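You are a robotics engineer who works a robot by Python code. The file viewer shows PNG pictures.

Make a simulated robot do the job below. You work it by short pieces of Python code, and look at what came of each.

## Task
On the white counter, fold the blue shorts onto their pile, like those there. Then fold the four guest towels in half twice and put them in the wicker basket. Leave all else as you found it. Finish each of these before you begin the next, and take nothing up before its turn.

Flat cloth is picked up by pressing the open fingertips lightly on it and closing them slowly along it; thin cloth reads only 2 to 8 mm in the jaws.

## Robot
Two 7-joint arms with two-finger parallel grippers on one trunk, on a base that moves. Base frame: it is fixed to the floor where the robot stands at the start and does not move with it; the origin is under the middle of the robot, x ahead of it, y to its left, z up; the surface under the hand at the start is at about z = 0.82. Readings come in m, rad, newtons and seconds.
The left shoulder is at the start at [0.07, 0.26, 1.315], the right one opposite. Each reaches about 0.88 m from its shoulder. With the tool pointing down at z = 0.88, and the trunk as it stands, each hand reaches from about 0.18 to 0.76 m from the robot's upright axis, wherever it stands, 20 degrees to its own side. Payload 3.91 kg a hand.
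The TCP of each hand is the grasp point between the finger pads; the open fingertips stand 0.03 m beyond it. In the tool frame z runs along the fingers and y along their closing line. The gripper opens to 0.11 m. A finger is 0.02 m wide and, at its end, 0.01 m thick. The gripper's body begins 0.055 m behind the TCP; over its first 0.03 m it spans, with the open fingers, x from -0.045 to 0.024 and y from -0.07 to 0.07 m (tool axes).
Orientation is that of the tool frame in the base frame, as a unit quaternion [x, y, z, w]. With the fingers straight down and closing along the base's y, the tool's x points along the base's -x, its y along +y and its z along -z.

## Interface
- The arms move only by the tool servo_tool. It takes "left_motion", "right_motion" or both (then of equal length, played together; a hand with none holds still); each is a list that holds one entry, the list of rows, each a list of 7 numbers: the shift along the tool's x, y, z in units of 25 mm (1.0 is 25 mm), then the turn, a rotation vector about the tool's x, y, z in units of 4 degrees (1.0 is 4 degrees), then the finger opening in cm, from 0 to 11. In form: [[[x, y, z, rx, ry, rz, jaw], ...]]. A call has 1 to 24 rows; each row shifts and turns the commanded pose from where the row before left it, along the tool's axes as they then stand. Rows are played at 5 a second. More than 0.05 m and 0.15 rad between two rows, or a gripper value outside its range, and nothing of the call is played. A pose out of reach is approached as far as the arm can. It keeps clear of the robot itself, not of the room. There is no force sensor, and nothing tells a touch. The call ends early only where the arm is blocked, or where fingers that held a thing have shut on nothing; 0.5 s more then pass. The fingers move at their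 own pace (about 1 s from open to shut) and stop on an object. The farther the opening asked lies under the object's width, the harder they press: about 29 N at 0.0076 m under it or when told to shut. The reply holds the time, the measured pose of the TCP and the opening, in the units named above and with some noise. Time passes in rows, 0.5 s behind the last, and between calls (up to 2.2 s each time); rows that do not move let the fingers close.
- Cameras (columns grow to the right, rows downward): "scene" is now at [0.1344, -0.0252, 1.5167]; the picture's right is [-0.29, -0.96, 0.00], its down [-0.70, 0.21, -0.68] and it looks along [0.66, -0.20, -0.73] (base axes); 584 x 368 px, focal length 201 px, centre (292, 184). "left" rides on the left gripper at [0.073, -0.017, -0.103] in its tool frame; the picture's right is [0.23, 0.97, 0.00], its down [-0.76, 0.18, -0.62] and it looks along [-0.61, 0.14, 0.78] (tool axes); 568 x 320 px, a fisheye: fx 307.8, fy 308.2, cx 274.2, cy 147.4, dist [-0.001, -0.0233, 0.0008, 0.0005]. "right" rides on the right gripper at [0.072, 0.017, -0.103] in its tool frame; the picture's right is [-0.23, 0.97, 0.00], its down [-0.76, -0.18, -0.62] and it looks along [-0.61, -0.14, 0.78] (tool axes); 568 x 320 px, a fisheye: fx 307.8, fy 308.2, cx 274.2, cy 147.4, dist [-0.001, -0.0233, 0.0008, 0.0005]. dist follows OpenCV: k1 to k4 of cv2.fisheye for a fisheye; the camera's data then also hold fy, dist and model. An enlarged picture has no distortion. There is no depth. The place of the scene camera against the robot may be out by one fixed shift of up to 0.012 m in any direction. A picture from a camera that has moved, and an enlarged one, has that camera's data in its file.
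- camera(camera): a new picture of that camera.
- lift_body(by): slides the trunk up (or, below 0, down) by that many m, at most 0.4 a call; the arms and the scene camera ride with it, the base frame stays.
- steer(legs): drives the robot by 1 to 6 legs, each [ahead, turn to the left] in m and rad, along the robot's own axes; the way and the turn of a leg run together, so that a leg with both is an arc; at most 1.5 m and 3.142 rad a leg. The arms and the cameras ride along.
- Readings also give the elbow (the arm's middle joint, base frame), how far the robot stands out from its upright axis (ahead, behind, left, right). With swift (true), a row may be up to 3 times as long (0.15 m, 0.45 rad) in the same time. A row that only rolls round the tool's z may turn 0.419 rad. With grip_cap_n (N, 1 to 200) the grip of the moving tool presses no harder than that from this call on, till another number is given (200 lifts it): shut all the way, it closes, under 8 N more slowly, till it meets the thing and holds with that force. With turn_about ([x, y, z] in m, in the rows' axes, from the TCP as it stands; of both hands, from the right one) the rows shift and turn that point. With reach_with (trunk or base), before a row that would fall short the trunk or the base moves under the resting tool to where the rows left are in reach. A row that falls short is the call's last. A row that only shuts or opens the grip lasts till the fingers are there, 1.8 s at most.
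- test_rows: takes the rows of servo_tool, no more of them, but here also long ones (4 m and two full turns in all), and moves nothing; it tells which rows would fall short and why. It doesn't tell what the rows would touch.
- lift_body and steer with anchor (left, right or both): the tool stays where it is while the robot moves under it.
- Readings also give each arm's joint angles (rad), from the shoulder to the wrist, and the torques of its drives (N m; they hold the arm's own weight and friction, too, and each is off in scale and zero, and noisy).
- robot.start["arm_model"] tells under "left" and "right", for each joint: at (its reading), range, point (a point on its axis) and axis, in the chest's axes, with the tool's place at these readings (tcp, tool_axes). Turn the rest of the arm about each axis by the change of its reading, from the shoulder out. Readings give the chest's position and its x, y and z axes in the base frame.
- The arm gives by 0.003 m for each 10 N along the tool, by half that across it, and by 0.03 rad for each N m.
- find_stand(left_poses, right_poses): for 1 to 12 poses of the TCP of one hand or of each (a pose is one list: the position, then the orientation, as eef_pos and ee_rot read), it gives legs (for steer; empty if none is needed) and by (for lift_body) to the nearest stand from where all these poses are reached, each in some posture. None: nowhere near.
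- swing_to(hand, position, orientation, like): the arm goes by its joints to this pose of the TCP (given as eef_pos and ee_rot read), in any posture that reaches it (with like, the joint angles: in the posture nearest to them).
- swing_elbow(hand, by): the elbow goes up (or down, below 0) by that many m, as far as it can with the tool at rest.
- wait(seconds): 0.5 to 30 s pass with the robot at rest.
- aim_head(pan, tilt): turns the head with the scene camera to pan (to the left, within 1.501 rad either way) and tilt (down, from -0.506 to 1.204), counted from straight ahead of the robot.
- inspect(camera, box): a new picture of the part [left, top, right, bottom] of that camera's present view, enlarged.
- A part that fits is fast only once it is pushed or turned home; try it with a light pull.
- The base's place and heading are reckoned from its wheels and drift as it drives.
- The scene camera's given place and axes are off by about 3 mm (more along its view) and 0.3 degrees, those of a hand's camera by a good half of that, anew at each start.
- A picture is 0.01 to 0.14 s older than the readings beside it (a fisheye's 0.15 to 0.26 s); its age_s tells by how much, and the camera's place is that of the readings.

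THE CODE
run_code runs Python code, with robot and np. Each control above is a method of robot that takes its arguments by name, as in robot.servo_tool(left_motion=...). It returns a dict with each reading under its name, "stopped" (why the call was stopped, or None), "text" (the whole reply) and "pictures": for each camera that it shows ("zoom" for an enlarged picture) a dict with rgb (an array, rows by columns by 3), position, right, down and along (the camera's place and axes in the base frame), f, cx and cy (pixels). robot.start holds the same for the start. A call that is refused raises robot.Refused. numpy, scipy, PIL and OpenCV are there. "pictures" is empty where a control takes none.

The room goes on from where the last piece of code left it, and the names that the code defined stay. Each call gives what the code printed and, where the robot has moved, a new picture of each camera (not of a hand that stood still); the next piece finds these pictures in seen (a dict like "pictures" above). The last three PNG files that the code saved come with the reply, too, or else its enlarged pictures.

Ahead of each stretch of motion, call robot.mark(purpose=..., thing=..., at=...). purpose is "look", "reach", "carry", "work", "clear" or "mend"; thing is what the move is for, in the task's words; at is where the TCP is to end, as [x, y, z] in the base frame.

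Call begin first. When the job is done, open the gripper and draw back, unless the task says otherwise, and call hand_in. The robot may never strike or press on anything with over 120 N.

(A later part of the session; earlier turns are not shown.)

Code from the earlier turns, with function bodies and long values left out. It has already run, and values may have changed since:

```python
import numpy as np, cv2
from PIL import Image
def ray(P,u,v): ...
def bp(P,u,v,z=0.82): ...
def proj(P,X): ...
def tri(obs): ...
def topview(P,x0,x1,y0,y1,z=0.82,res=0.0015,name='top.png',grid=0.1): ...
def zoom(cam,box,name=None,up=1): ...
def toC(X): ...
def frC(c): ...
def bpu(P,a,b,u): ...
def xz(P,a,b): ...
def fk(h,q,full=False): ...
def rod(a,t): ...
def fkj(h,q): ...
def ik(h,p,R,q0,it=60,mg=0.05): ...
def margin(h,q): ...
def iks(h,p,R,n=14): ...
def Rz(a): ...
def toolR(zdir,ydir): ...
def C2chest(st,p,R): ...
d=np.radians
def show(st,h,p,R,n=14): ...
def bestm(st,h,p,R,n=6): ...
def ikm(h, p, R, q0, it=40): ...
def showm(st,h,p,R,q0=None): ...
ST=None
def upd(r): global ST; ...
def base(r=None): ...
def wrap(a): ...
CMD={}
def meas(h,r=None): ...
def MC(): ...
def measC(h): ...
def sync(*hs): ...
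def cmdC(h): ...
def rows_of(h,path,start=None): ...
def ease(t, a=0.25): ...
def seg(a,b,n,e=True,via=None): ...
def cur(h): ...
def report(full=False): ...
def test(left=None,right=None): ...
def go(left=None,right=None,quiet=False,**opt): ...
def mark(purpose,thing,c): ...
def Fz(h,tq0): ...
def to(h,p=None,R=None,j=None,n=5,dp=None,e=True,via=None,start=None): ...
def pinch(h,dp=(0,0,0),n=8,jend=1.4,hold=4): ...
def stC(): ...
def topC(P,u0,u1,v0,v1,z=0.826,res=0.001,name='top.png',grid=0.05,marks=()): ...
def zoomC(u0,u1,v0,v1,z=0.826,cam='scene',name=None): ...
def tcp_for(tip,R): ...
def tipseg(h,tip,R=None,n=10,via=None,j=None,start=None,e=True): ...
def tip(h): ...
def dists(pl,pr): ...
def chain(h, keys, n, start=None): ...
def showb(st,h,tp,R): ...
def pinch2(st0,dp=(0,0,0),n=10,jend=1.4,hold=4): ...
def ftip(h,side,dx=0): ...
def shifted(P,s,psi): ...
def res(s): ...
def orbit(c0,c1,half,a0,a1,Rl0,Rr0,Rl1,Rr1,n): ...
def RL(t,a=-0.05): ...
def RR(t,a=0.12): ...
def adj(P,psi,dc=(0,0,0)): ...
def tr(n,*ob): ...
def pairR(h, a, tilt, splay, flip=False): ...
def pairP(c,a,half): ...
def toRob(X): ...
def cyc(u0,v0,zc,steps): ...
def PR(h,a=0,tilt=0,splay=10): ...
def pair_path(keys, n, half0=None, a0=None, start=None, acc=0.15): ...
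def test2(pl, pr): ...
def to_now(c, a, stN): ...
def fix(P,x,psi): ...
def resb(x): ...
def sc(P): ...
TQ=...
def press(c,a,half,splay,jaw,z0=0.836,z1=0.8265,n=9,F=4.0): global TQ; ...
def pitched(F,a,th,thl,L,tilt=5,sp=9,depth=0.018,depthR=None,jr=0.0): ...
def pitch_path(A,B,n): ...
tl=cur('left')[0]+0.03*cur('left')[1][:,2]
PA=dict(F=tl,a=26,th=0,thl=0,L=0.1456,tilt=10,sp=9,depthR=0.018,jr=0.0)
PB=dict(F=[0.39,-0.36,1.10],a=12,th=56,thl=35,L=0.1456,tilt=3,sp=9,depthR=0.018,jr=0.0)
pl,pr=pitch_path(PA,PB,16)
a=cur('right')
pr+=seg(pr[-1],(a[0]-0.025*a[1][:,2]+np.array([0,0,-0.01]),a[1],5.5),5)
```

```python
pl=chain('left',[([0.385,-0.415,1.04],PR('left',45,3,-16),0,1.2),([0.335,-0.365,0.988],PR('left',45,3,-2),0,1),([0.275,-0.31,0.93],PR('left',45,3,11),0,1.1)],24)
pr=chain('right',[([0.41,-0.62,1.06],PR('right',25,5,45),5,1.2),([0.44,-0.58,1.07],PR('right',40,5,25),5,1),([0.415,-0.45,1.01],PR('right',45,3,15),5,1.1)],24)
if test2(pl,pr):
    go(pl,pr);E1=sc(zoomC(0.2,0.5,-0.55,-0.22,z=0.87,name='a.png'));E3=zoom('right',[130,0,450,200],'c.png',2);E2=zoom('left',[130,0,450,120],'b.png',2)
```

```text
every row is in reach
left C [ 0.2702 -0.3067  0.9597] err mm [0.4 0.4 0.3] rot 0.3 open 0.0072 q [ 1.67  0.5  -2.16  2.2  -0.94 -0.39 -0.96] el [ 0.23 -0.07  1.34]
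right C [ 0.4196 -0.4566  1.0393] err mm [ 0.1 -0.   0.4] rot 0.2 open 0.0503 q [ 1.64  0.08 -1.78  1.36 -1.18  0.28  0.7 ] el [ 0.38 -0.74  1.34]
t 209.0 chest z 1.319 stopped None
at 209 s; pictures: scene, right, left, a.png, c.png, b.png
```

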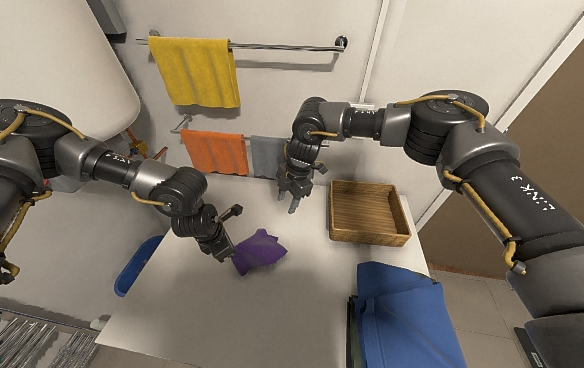

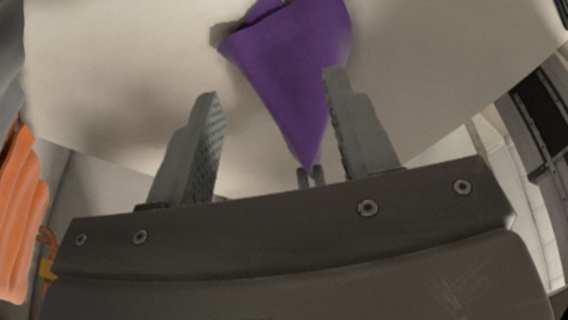

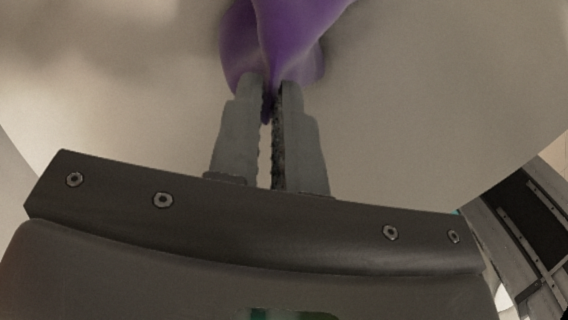

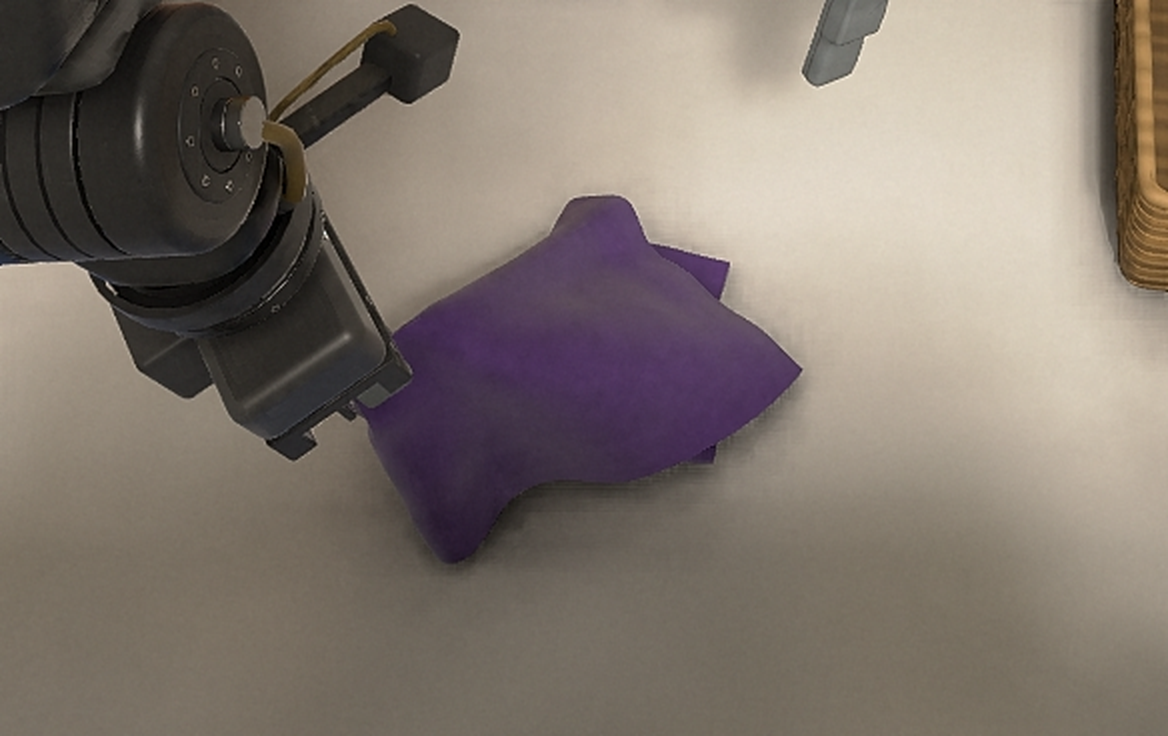

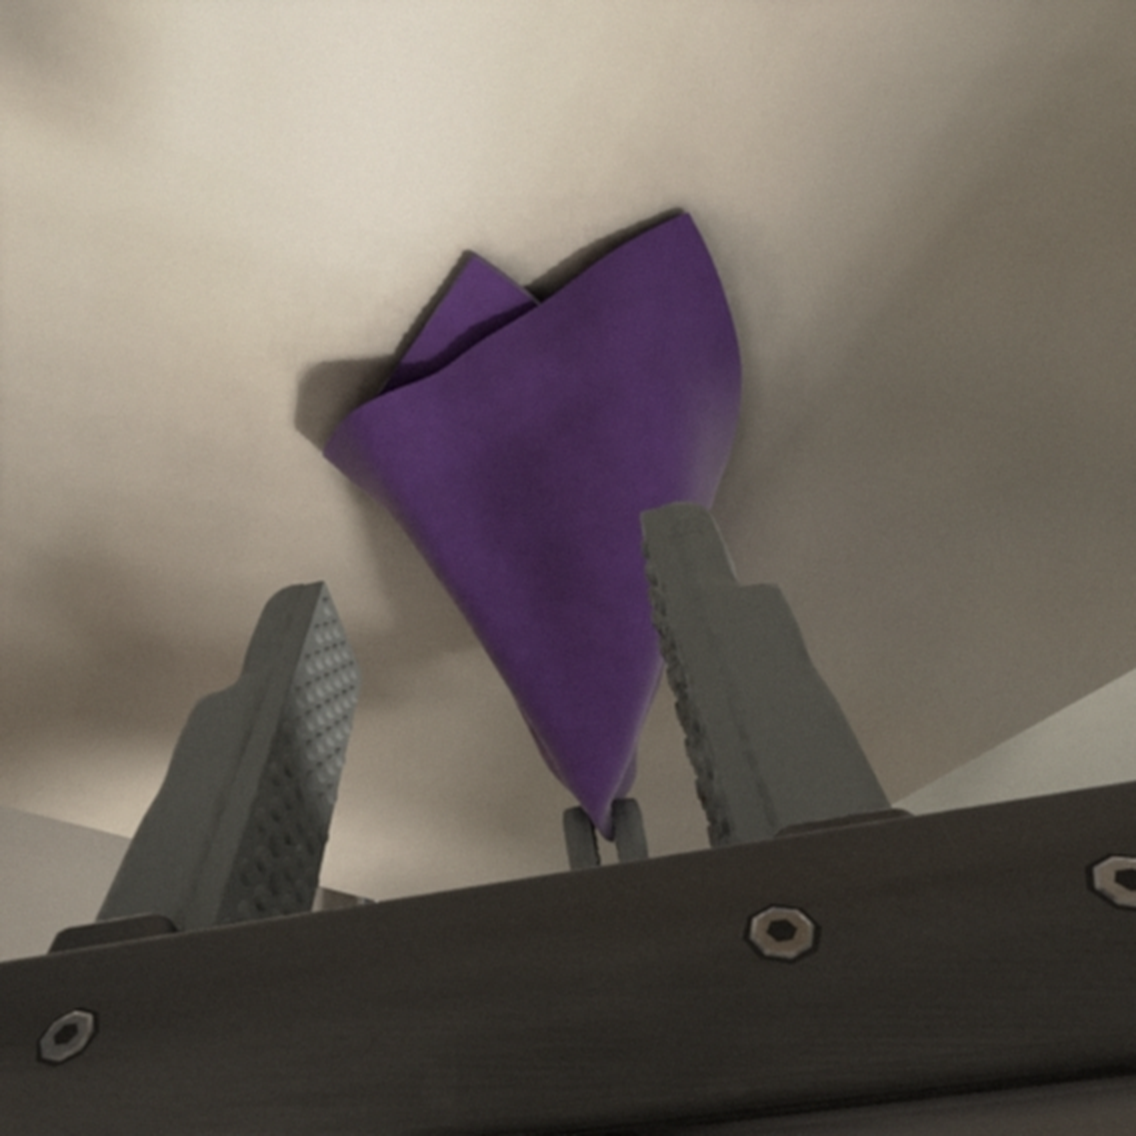

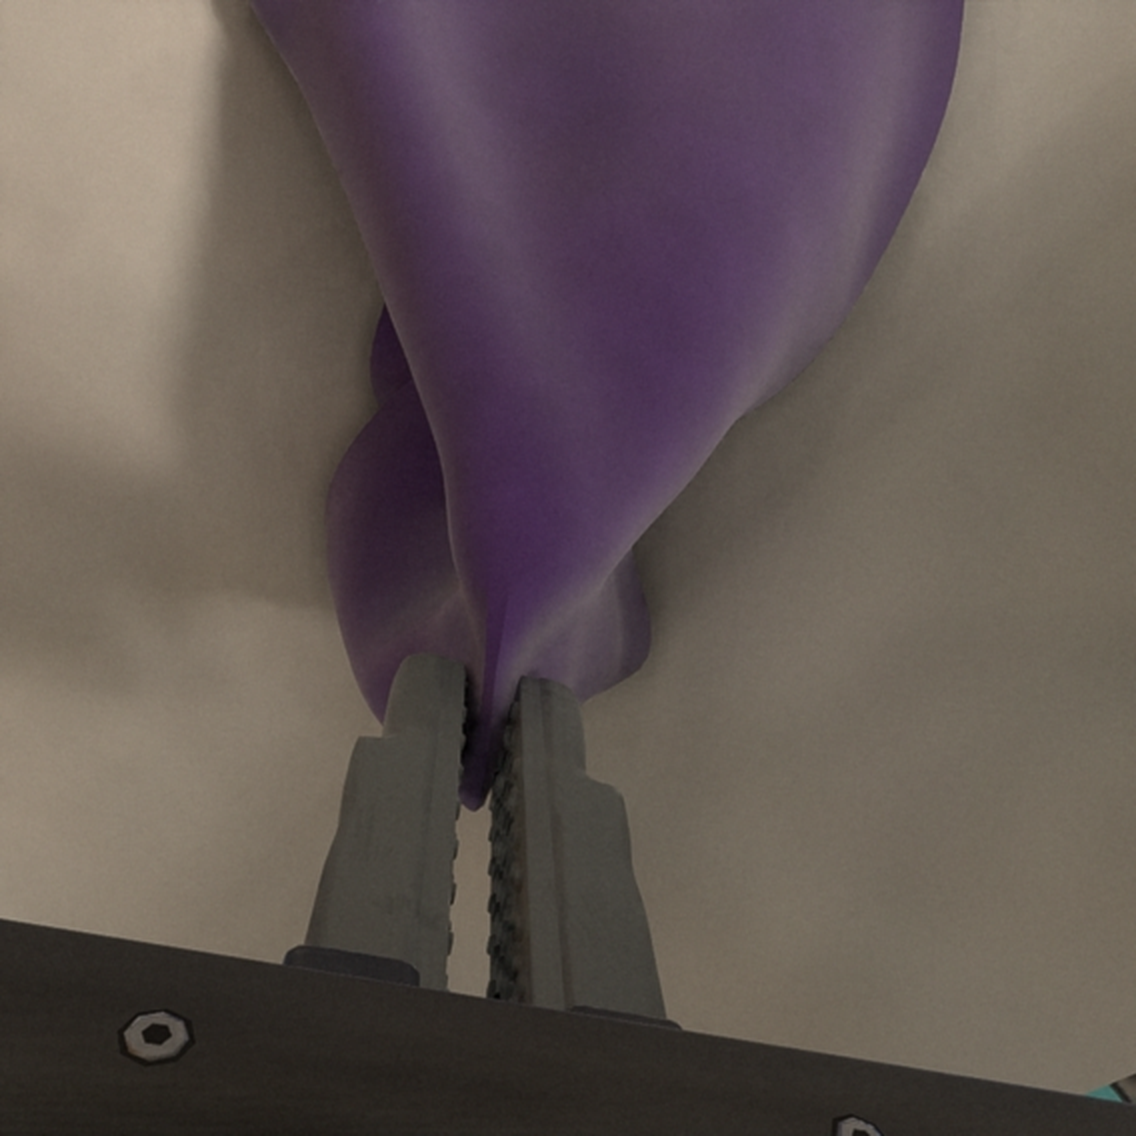

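```python
tr('C1',(E1,802,370),(E3,689,213));tr('C2',(E1,730,263),(E3,472,254));tr('ridge end',(E1,585,197),(E3,324,455))
print('tube',toC(bp(E1,455/2,563/2,0.83)),'inner corner',toC(bp(E1,714/2,462/2,0.825)))
```

```text
C1 [ 0.354  -0.4667  0.8196] [(-0.9, -0.4), (1.2, -1.4)]
C2 [ 0.4047 -0.4203  0.8185] [(-1.1, -0.7), (1.6, -1.7)]
ridge end [ 0.4186 -0.3423  0.8407] [(-2.0, -2.3), (3.5, -2.9)]
tube [ 0.2381 -0.336   0.83  ] inner corner [ 0.3014 -0.4364  0.825 ]
at 209 s; pictures: none, as the robot has not moved
```

```python
pl=chain('left',[([0.283,-0.275,0.895],PR('left',50,-5,8),0),([0.288,-0.25,0.848],PR('left',55,-12,5),0)],8)
pl+=tipseg('left',[0.292,-0.244,0.85],n=3,j=3.0,start=pl[-1],e=False)
pl+=chain('left',[([0.295,-0.25,0.90],PR('left',65,-5,0),3.0,0.8),([0.32,-0.36,0.92],PR('left',110,0,0),3.0,1.3),([0.342,-0.44,0.885],PR('left',142,0,0),3.0,1.1)],17,start=pl[-1])
pr=chain('right',[([0.43,-0.63,1.02],PR('right',-10,5,25),3.0)],14)
pr+=[pr[-1]]*(len(pl)-len(pr))
if test2(pl,pr):
    go(pl,pr);E1=sc(zoomC(0.2,0.5,-0.55,-0.22,z=0.83,name='a.png'));E3=zoom('right',[130,0,450,200],'b.png',2);E2=zoom('left',[130,0,450,120])
    Image.fromarray(np.hstack([topC(P,0.18,0.5,-0.55,-0.2,z=0.824,name=None) for P in (E1,E2,E3)])).save('c.png')
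```

```text
every row is in reach
left C [ 0.3419 -0.44    0.9144] err mm [-0.1 -0.  -0.6] rot 0.3 open 0.03 q [ 1.48  0.05 -1.94  1.6  -1.2  -0.11  0.7 ] el [ 0.28 -0.23  1.27]
right C [ 0.4262 -0.642   1.0478] err mm [0.7 0.1 0.7] rot 0.4 open 0.0302 q [ 1.52  0.74 -1.6   2.   -1.09 -0.15  1.54] el [ 0.34 -0.98  1.3 ]
t 215.9 chest z 1.3168 stopped None
at 216 s; pictures: scene, right, left, a.png, b.png, c.png
```

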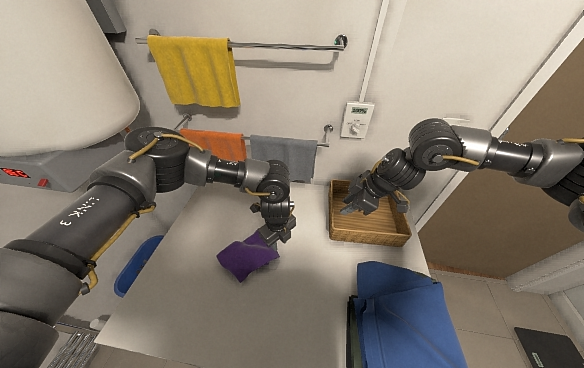

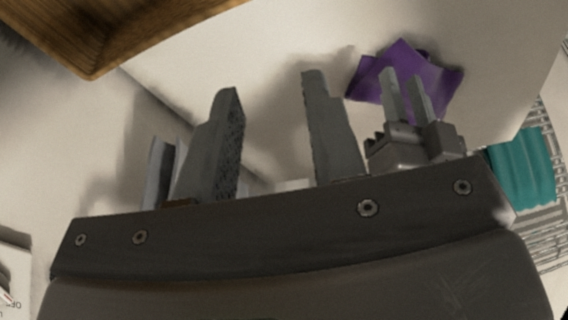

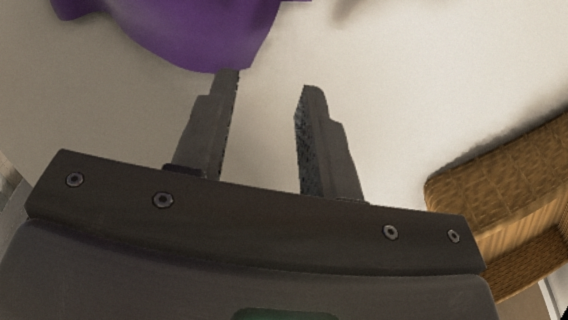

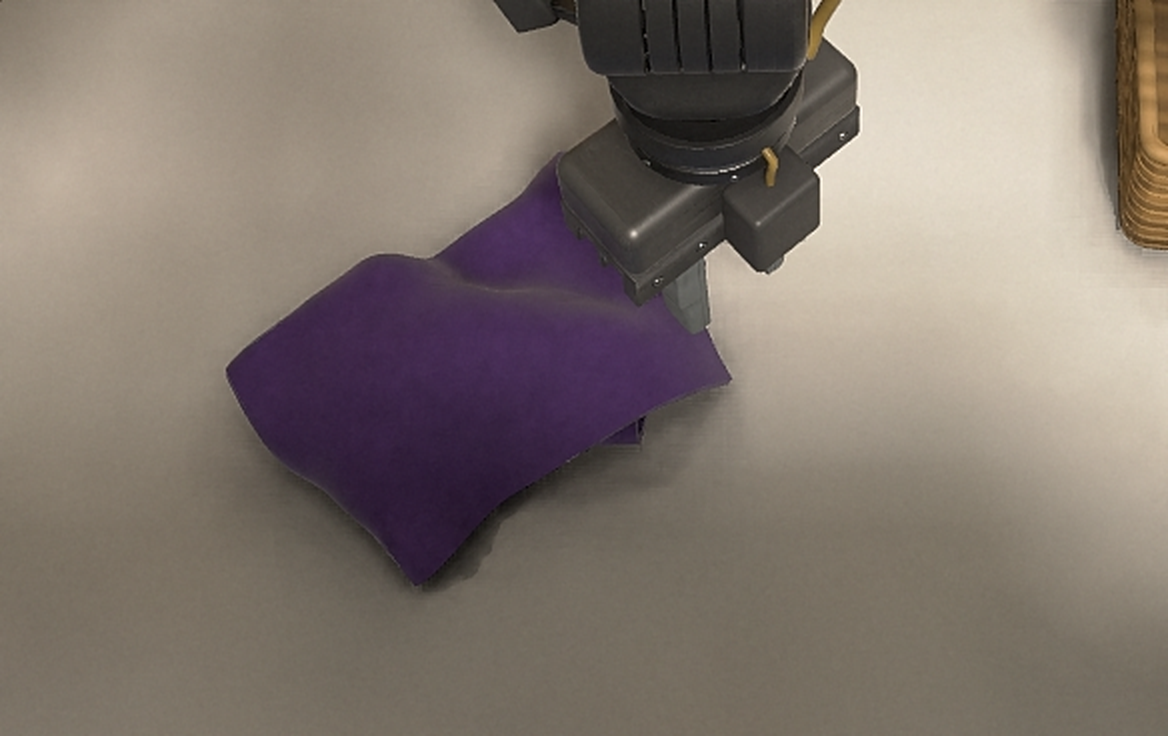

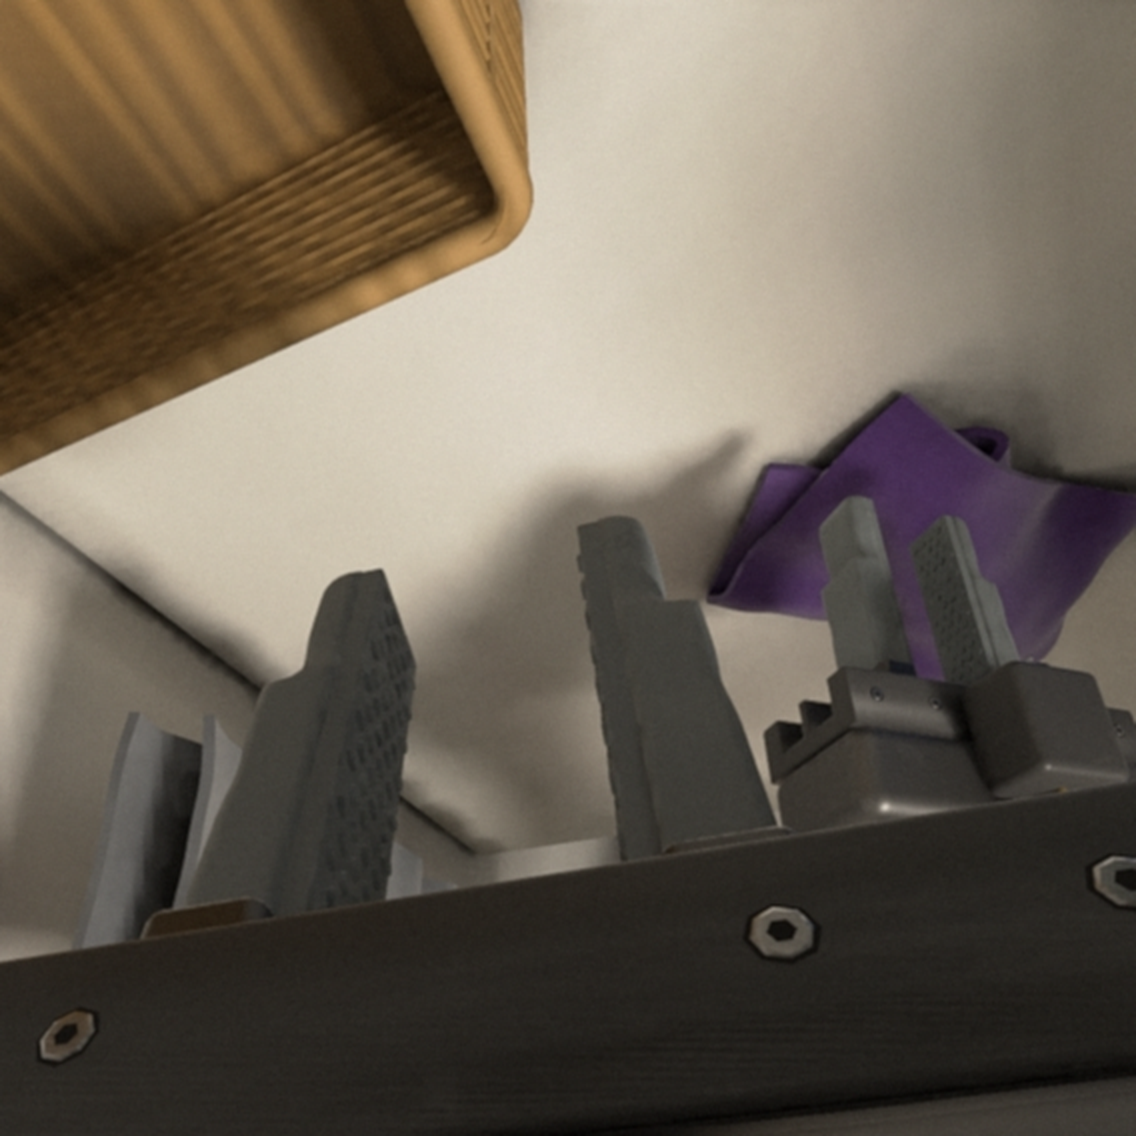

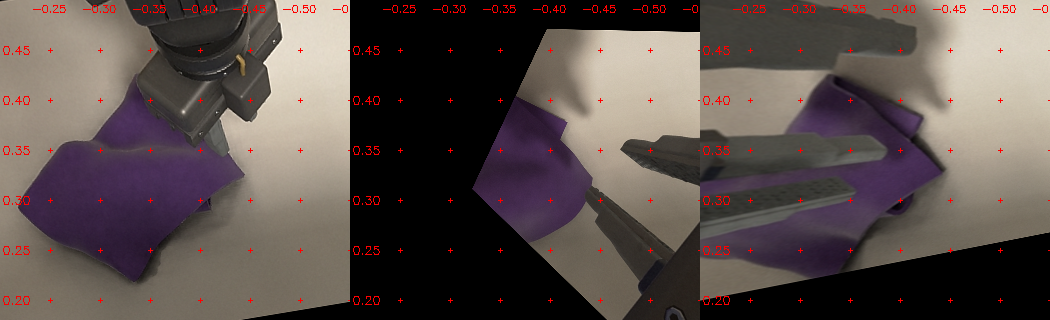

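```python
def press1(h,p,R,jaw,z0=0.836,z1=0.822,n=8,other=None):
    global TQ
    pth=tipseg(h,[p[0],p[1],z0],R,n=n,j=jaw,via=[p[0],p[1],cur(h)[0][2]-0.03])
    kw={h:pth}
    if other: kw.update(other)
    t=test(**kw)
    if 'every row' not in t['text']: return False
    go(**kw,quiet=True);TQ={k:np.array(ST[k+'_joint torques']) for k in CMD};e0=measC(h)[0][2]-cmdC(h)[0][2]
    go(**{h:to(h,dp=[0,0,z1-z0],n=3)},quiet=True);print('F',Fz(h,TQ[h]),'give',round(1000*(measC(h)[0][2]-cmdC(h)[0][2]-e0),1),tip(h));return True
press1('left',[0.3275,-0.4235],PR('left',87,0,0),3.6,z0=0.842,z1=0.8225,n=10)
E2=zoom('left',[150,0,420,180],'b.png',2)
```

```text
every row is in reach
F [-1.9222  0.9573 19.6345] give 8.1 [ 0.3275 -0.4229  0.8305]
at 219 s; pictures: scene, left, b.png
```

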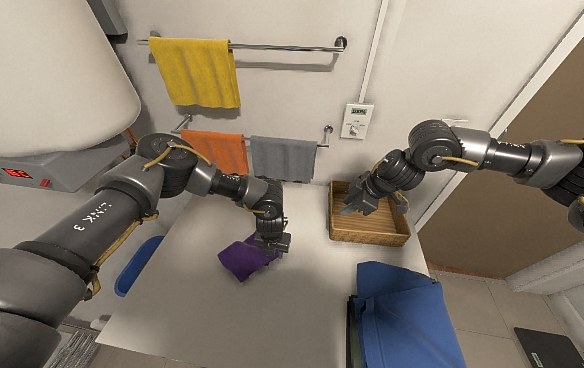

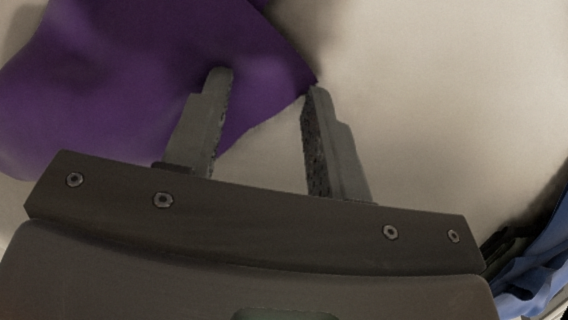

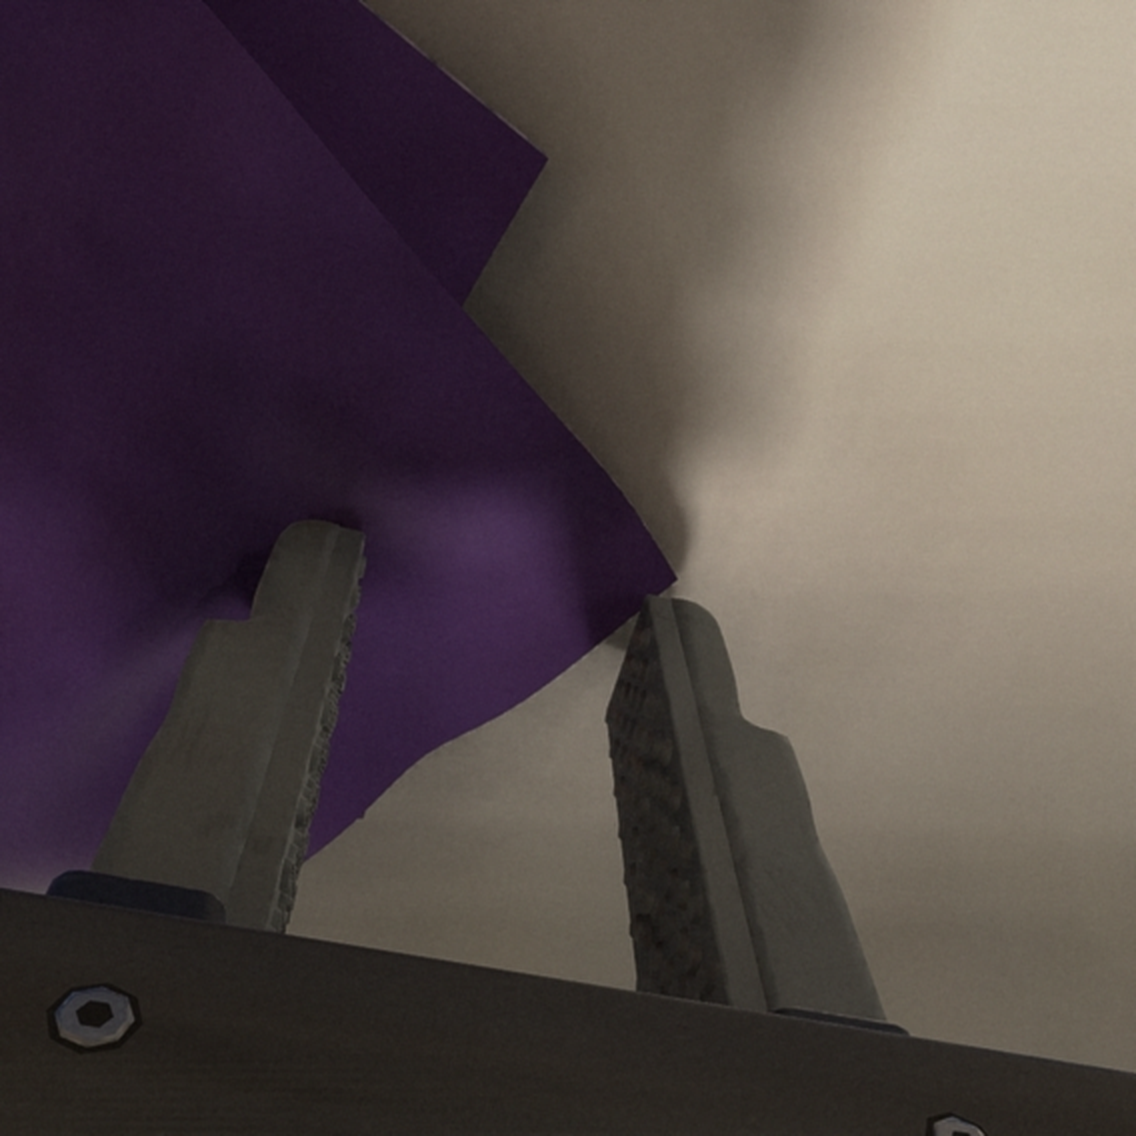

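```python
Rq=PR('left',87,14,0)
pl=tipseg('left',[0.3275,-0.4235,0.838],n=3)
pl+=tipseg('left',[0.333,-0.419,0.836],Rq,n=4,j=3.2,start=pl[-1])
pl+=tipseg('left',[0.333,-0.419,0.8265],Rq,n=3,j=3.2,start=pl[-1])
go(left=pl);print(Fz('left',TQ['left']),tip('left'));E2=zoom('left',[150,0,420,180],'b.png',2)
```

```text
left C [ 0.333  -0.4258  0.8573] err mm [0.4 0.4 1.7] rot 0.3 open 0.0315 q [ 1.45 -0.16 -2.21  1.43 -1.18 -0.08 -0.17] el [ 0.29 -0.31  1.25]
right C [ 0.4257 -0.6421  1.0479] err mm [ 0.2 -0.   0.8] rot 0.4 open 0.0302 q [ 1.52  0.74 -1.6   2.   -1.09 -0.15  1.54] el [ 0.34 -0.98  1.3 ]
t 221.7 chest z 1.3189 stopped None
[-0.7893 -0.7766  5.3437] [ 0.3335 -0.4185  0.8282]
at 222 s; pictures: scene, left, b.png
```

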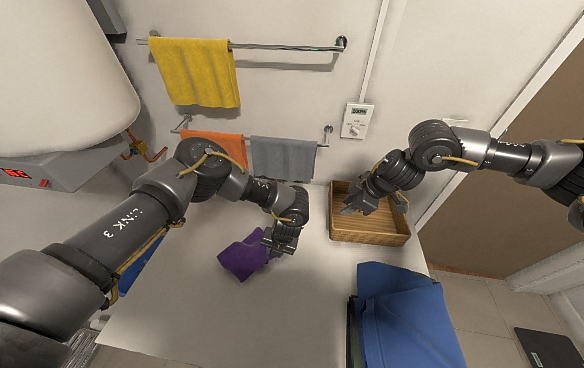

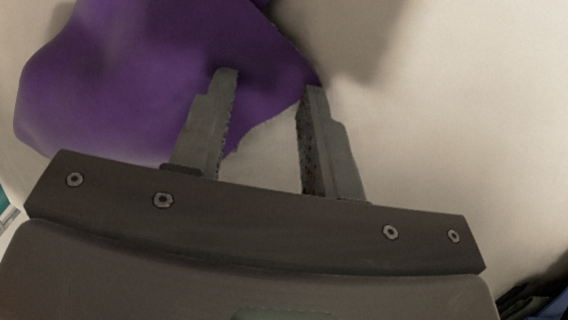

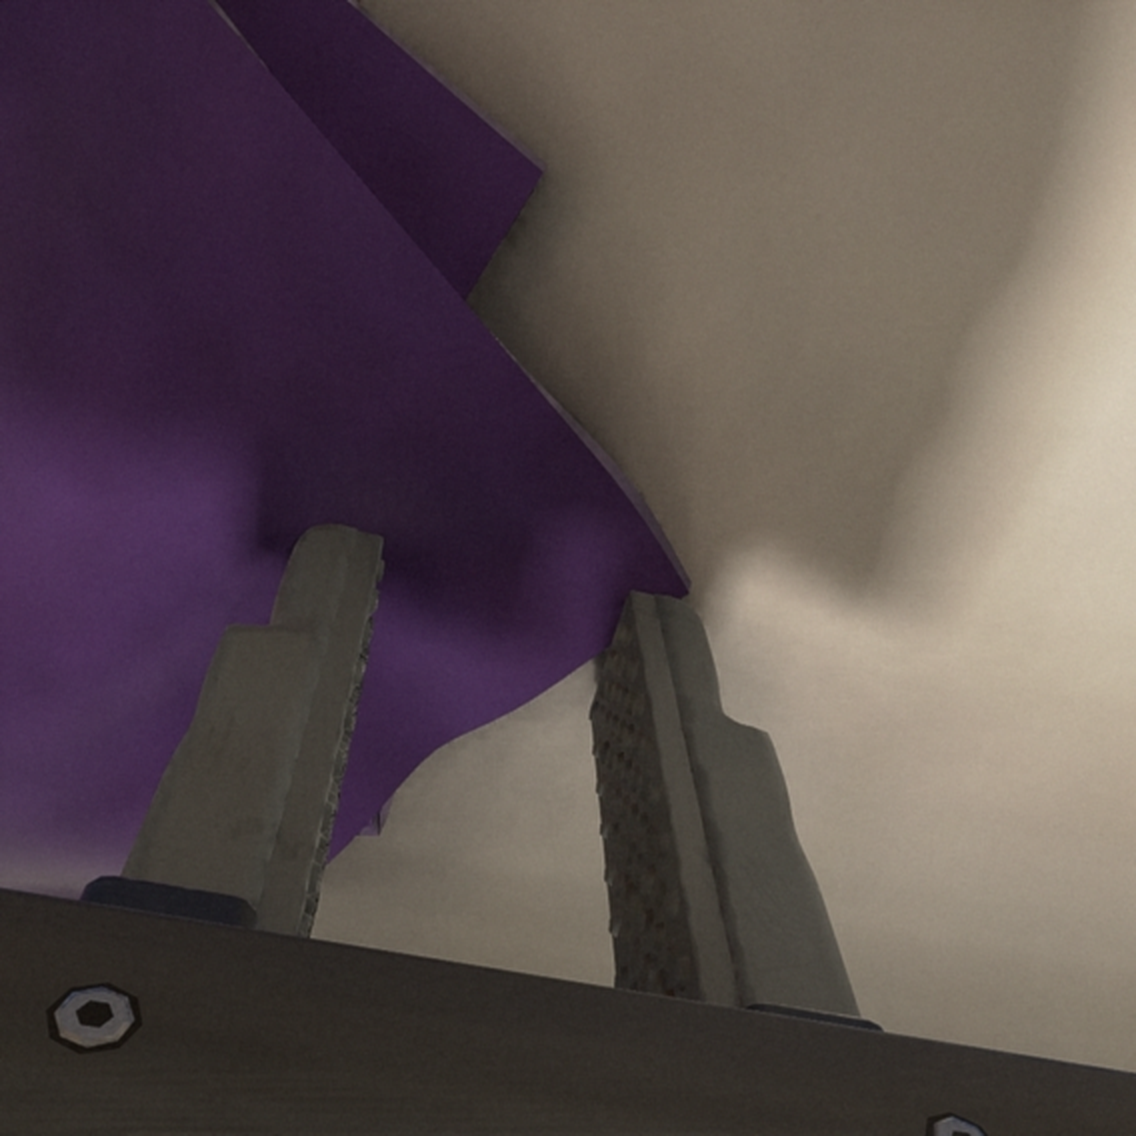

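```python
go(left=pinch2(cur('left'),(0.002,-0.011,-0.0022),n=5,hold=3));print(Fz('left',TQ['left']))
go(left=tipseg('left',[0.345,-0.40,0.875],PR('left',80,5,0),n=7));E2=zoom('left',[150,0,420,180],'b.png',2);E1=sc(zoomC(0.2,0.5,-0.55,-0.22,z=0.83,name='a.png'))
```

```text
left C [ 0.3354 -0.4371  0.8535] err mm [0.8 0.1 0.1] rot 0.3 open 0.0 q [ 1.43 -0.18 -2.21  1.38 -1.18 -0.06 -0.18] el [ 0.28 -0.32  1.25]
right C [ 0.426  -0.6422  1.0479] err mm [ 0.6 -0.2  0.8] rot 0.4 open 0.0302 q [ 1.52  0.74 -1.6   2.   -1.09 -0.15  1.54] el [ 0.34 -0.98  1.3 ]
t 224.2 chest z 1.3189 stopped None
[-0.4649 -0.5792  3.825 ]
left C [ 0.3449 -0.4026  0.9045] err mm [ 0.4 -0.  -0.4] rot 0.3 open 0.0 q [ 1.56  0.03 -2.14  1.61 -1.09 -0.06 -0.34] el [ 0.29 -0.24  1.3 ]
right C [ 0.4262 -0.6422  1.0477] err mm [ 0.7 -0.1  0.6] rot 0.4 open 0.0302 q [ 1.52  0.74 -1.6   2.   -1.09 -0.15  1.54] el [ 0.34 -0.98  1.3 ]
t 226.1 chest z 1.3189 stopped None
at 226 s; pictures: scene, left, b.png, a.png
```

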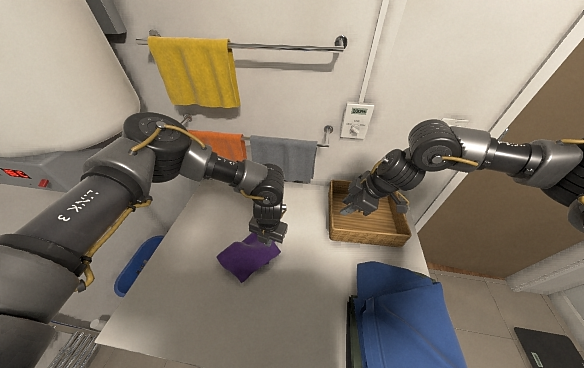

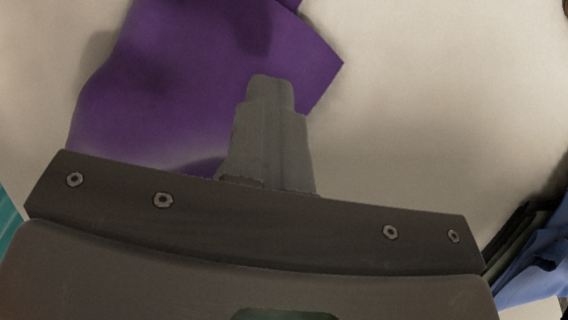

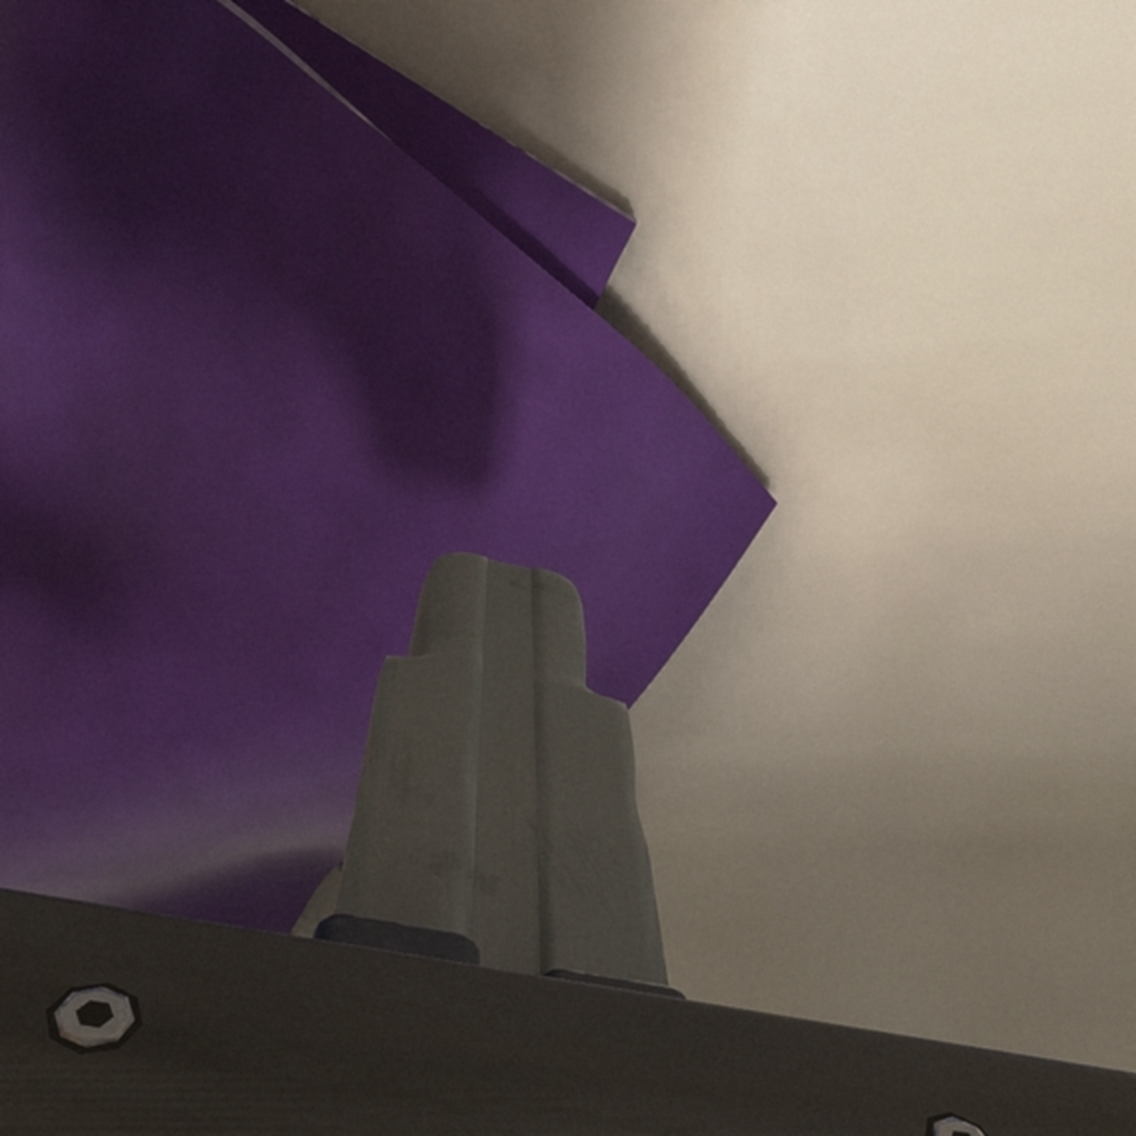

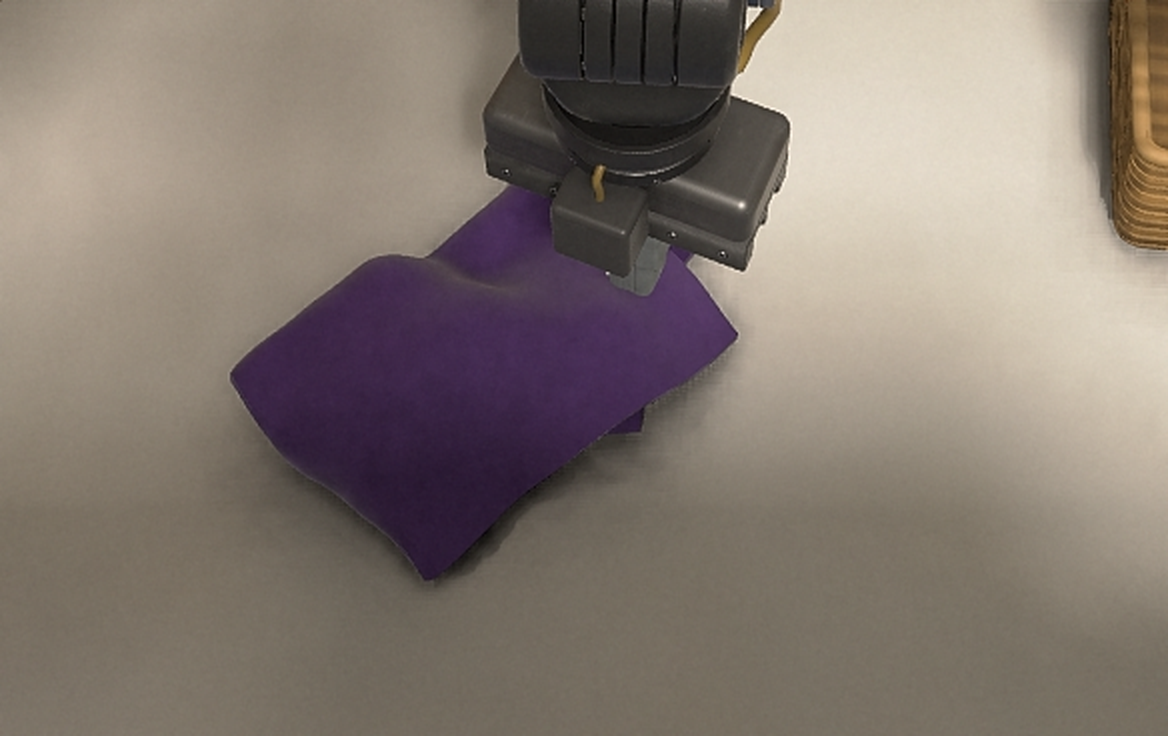

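```python
import inspect as _i
report(True)
```

```text
left C [ 0.3449 -0.4026  0.9045] err mm [ 0.4 -0.  -0.4] rot 0.3 open 0.0 q [ 1.56  0.03 -2.14  1.61 -1.09 -0.06 -0.34] el [ 0.29 -0.24  1.3 ]
    tq [18.2, -1.09, 10.12, -0.45, -0.3, 0.09, -0.1]
right C [ 0.4262 -0.6422  1.0477] err mm [ 0.7 -0.1  0.6] rot 0.4 open 0.0302 q [ 1.52  0.74 -1.6   2.   -1.09 -0.15  1.54] el [ 0.34 -0.98  1.3 ]
    tq [16.11, -0.09, 5.76, 0.76, 0.67, -0.1, 0.07]
t 226.1 chest z 1.3189 stopped None
at 226 s; pictures: none, as the robot has not moved
```

```python
Ps=robot.camera(camera='scene')['pictures']['scene']
Image.fromarray(Ps['rgb']).resize((1168,736),Image.LANCZOS).save('s.png')
Z=zoomC(0.15,0.5,-0.55,-0.15,name='z1.png')
Pl=robot.camera(camera='left')['pictures']['left']
Image.fromarray(Pl['rgb']).resize((1136,640),Image.LANCZOS).save('l.png')
```

```text
at 226 s; pictures: s.png, z1.png, l.png
```

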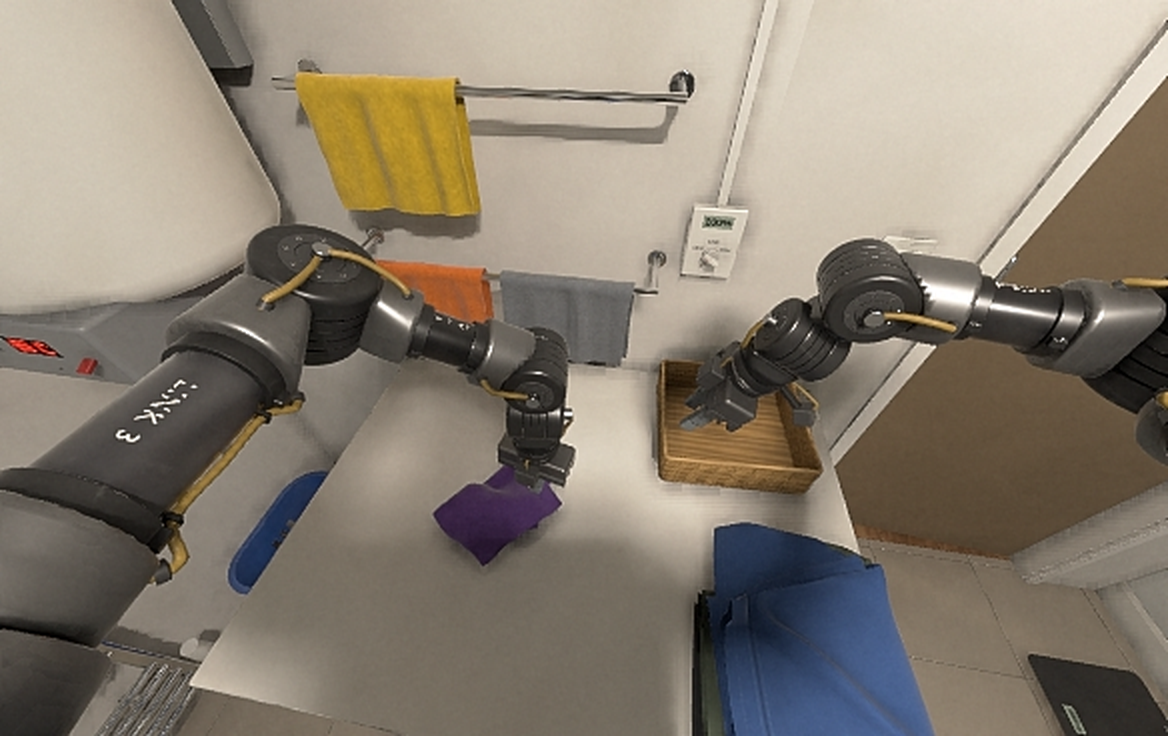

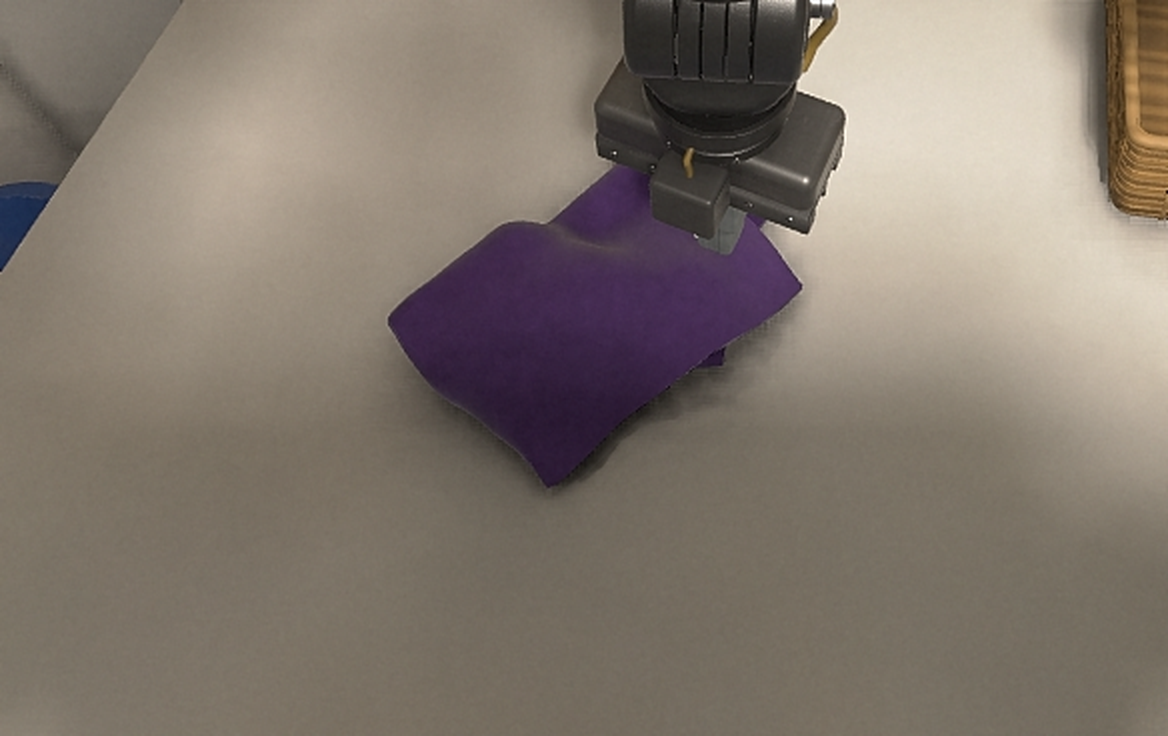

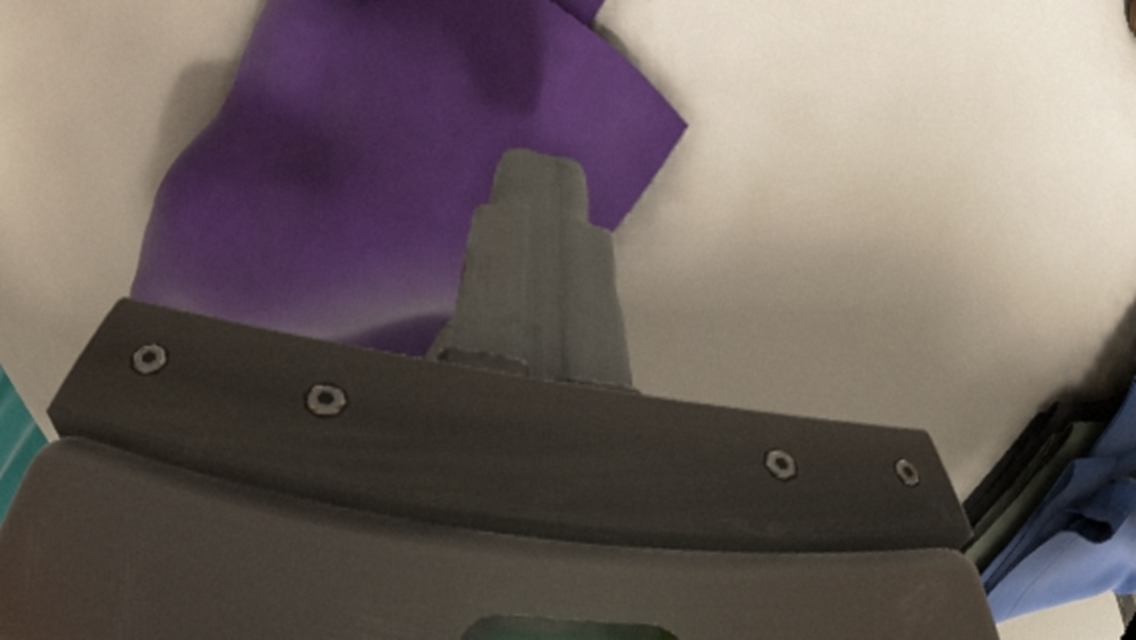

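```python
Pr=robot.camera(camera='right')['pictures']['right']
Image.fromarray(Pr['rgb']).resize((1136,640),Image.LANCZOS).save('r.png')
Zr=zoomC(0.18,0.46,-0.5,-0.18,cam='right',name='z2.png')
topC(sc(Z),0.15,0.5,-0.55,-0.15,z=0.832,res=0.0005,name='top.png');
print(toC(bp(Pl,687/2,125/2,0.828)), toC(bp(sc(Z),802/2,287/2,0.828)))
tr('C1',(Pl,687,125),(sc(Z),802,287))
```

```text
[ 0.3496 -0.4386  0.828 ] [ 0.3437 -0.4444  0.828 ]
C1 [ 0.3469 -0.4417  0.8194] [(2.5, -0.5), (-1.5, 0.3)]
at 226 s; pictures: r.png, z2.png, top.png
```

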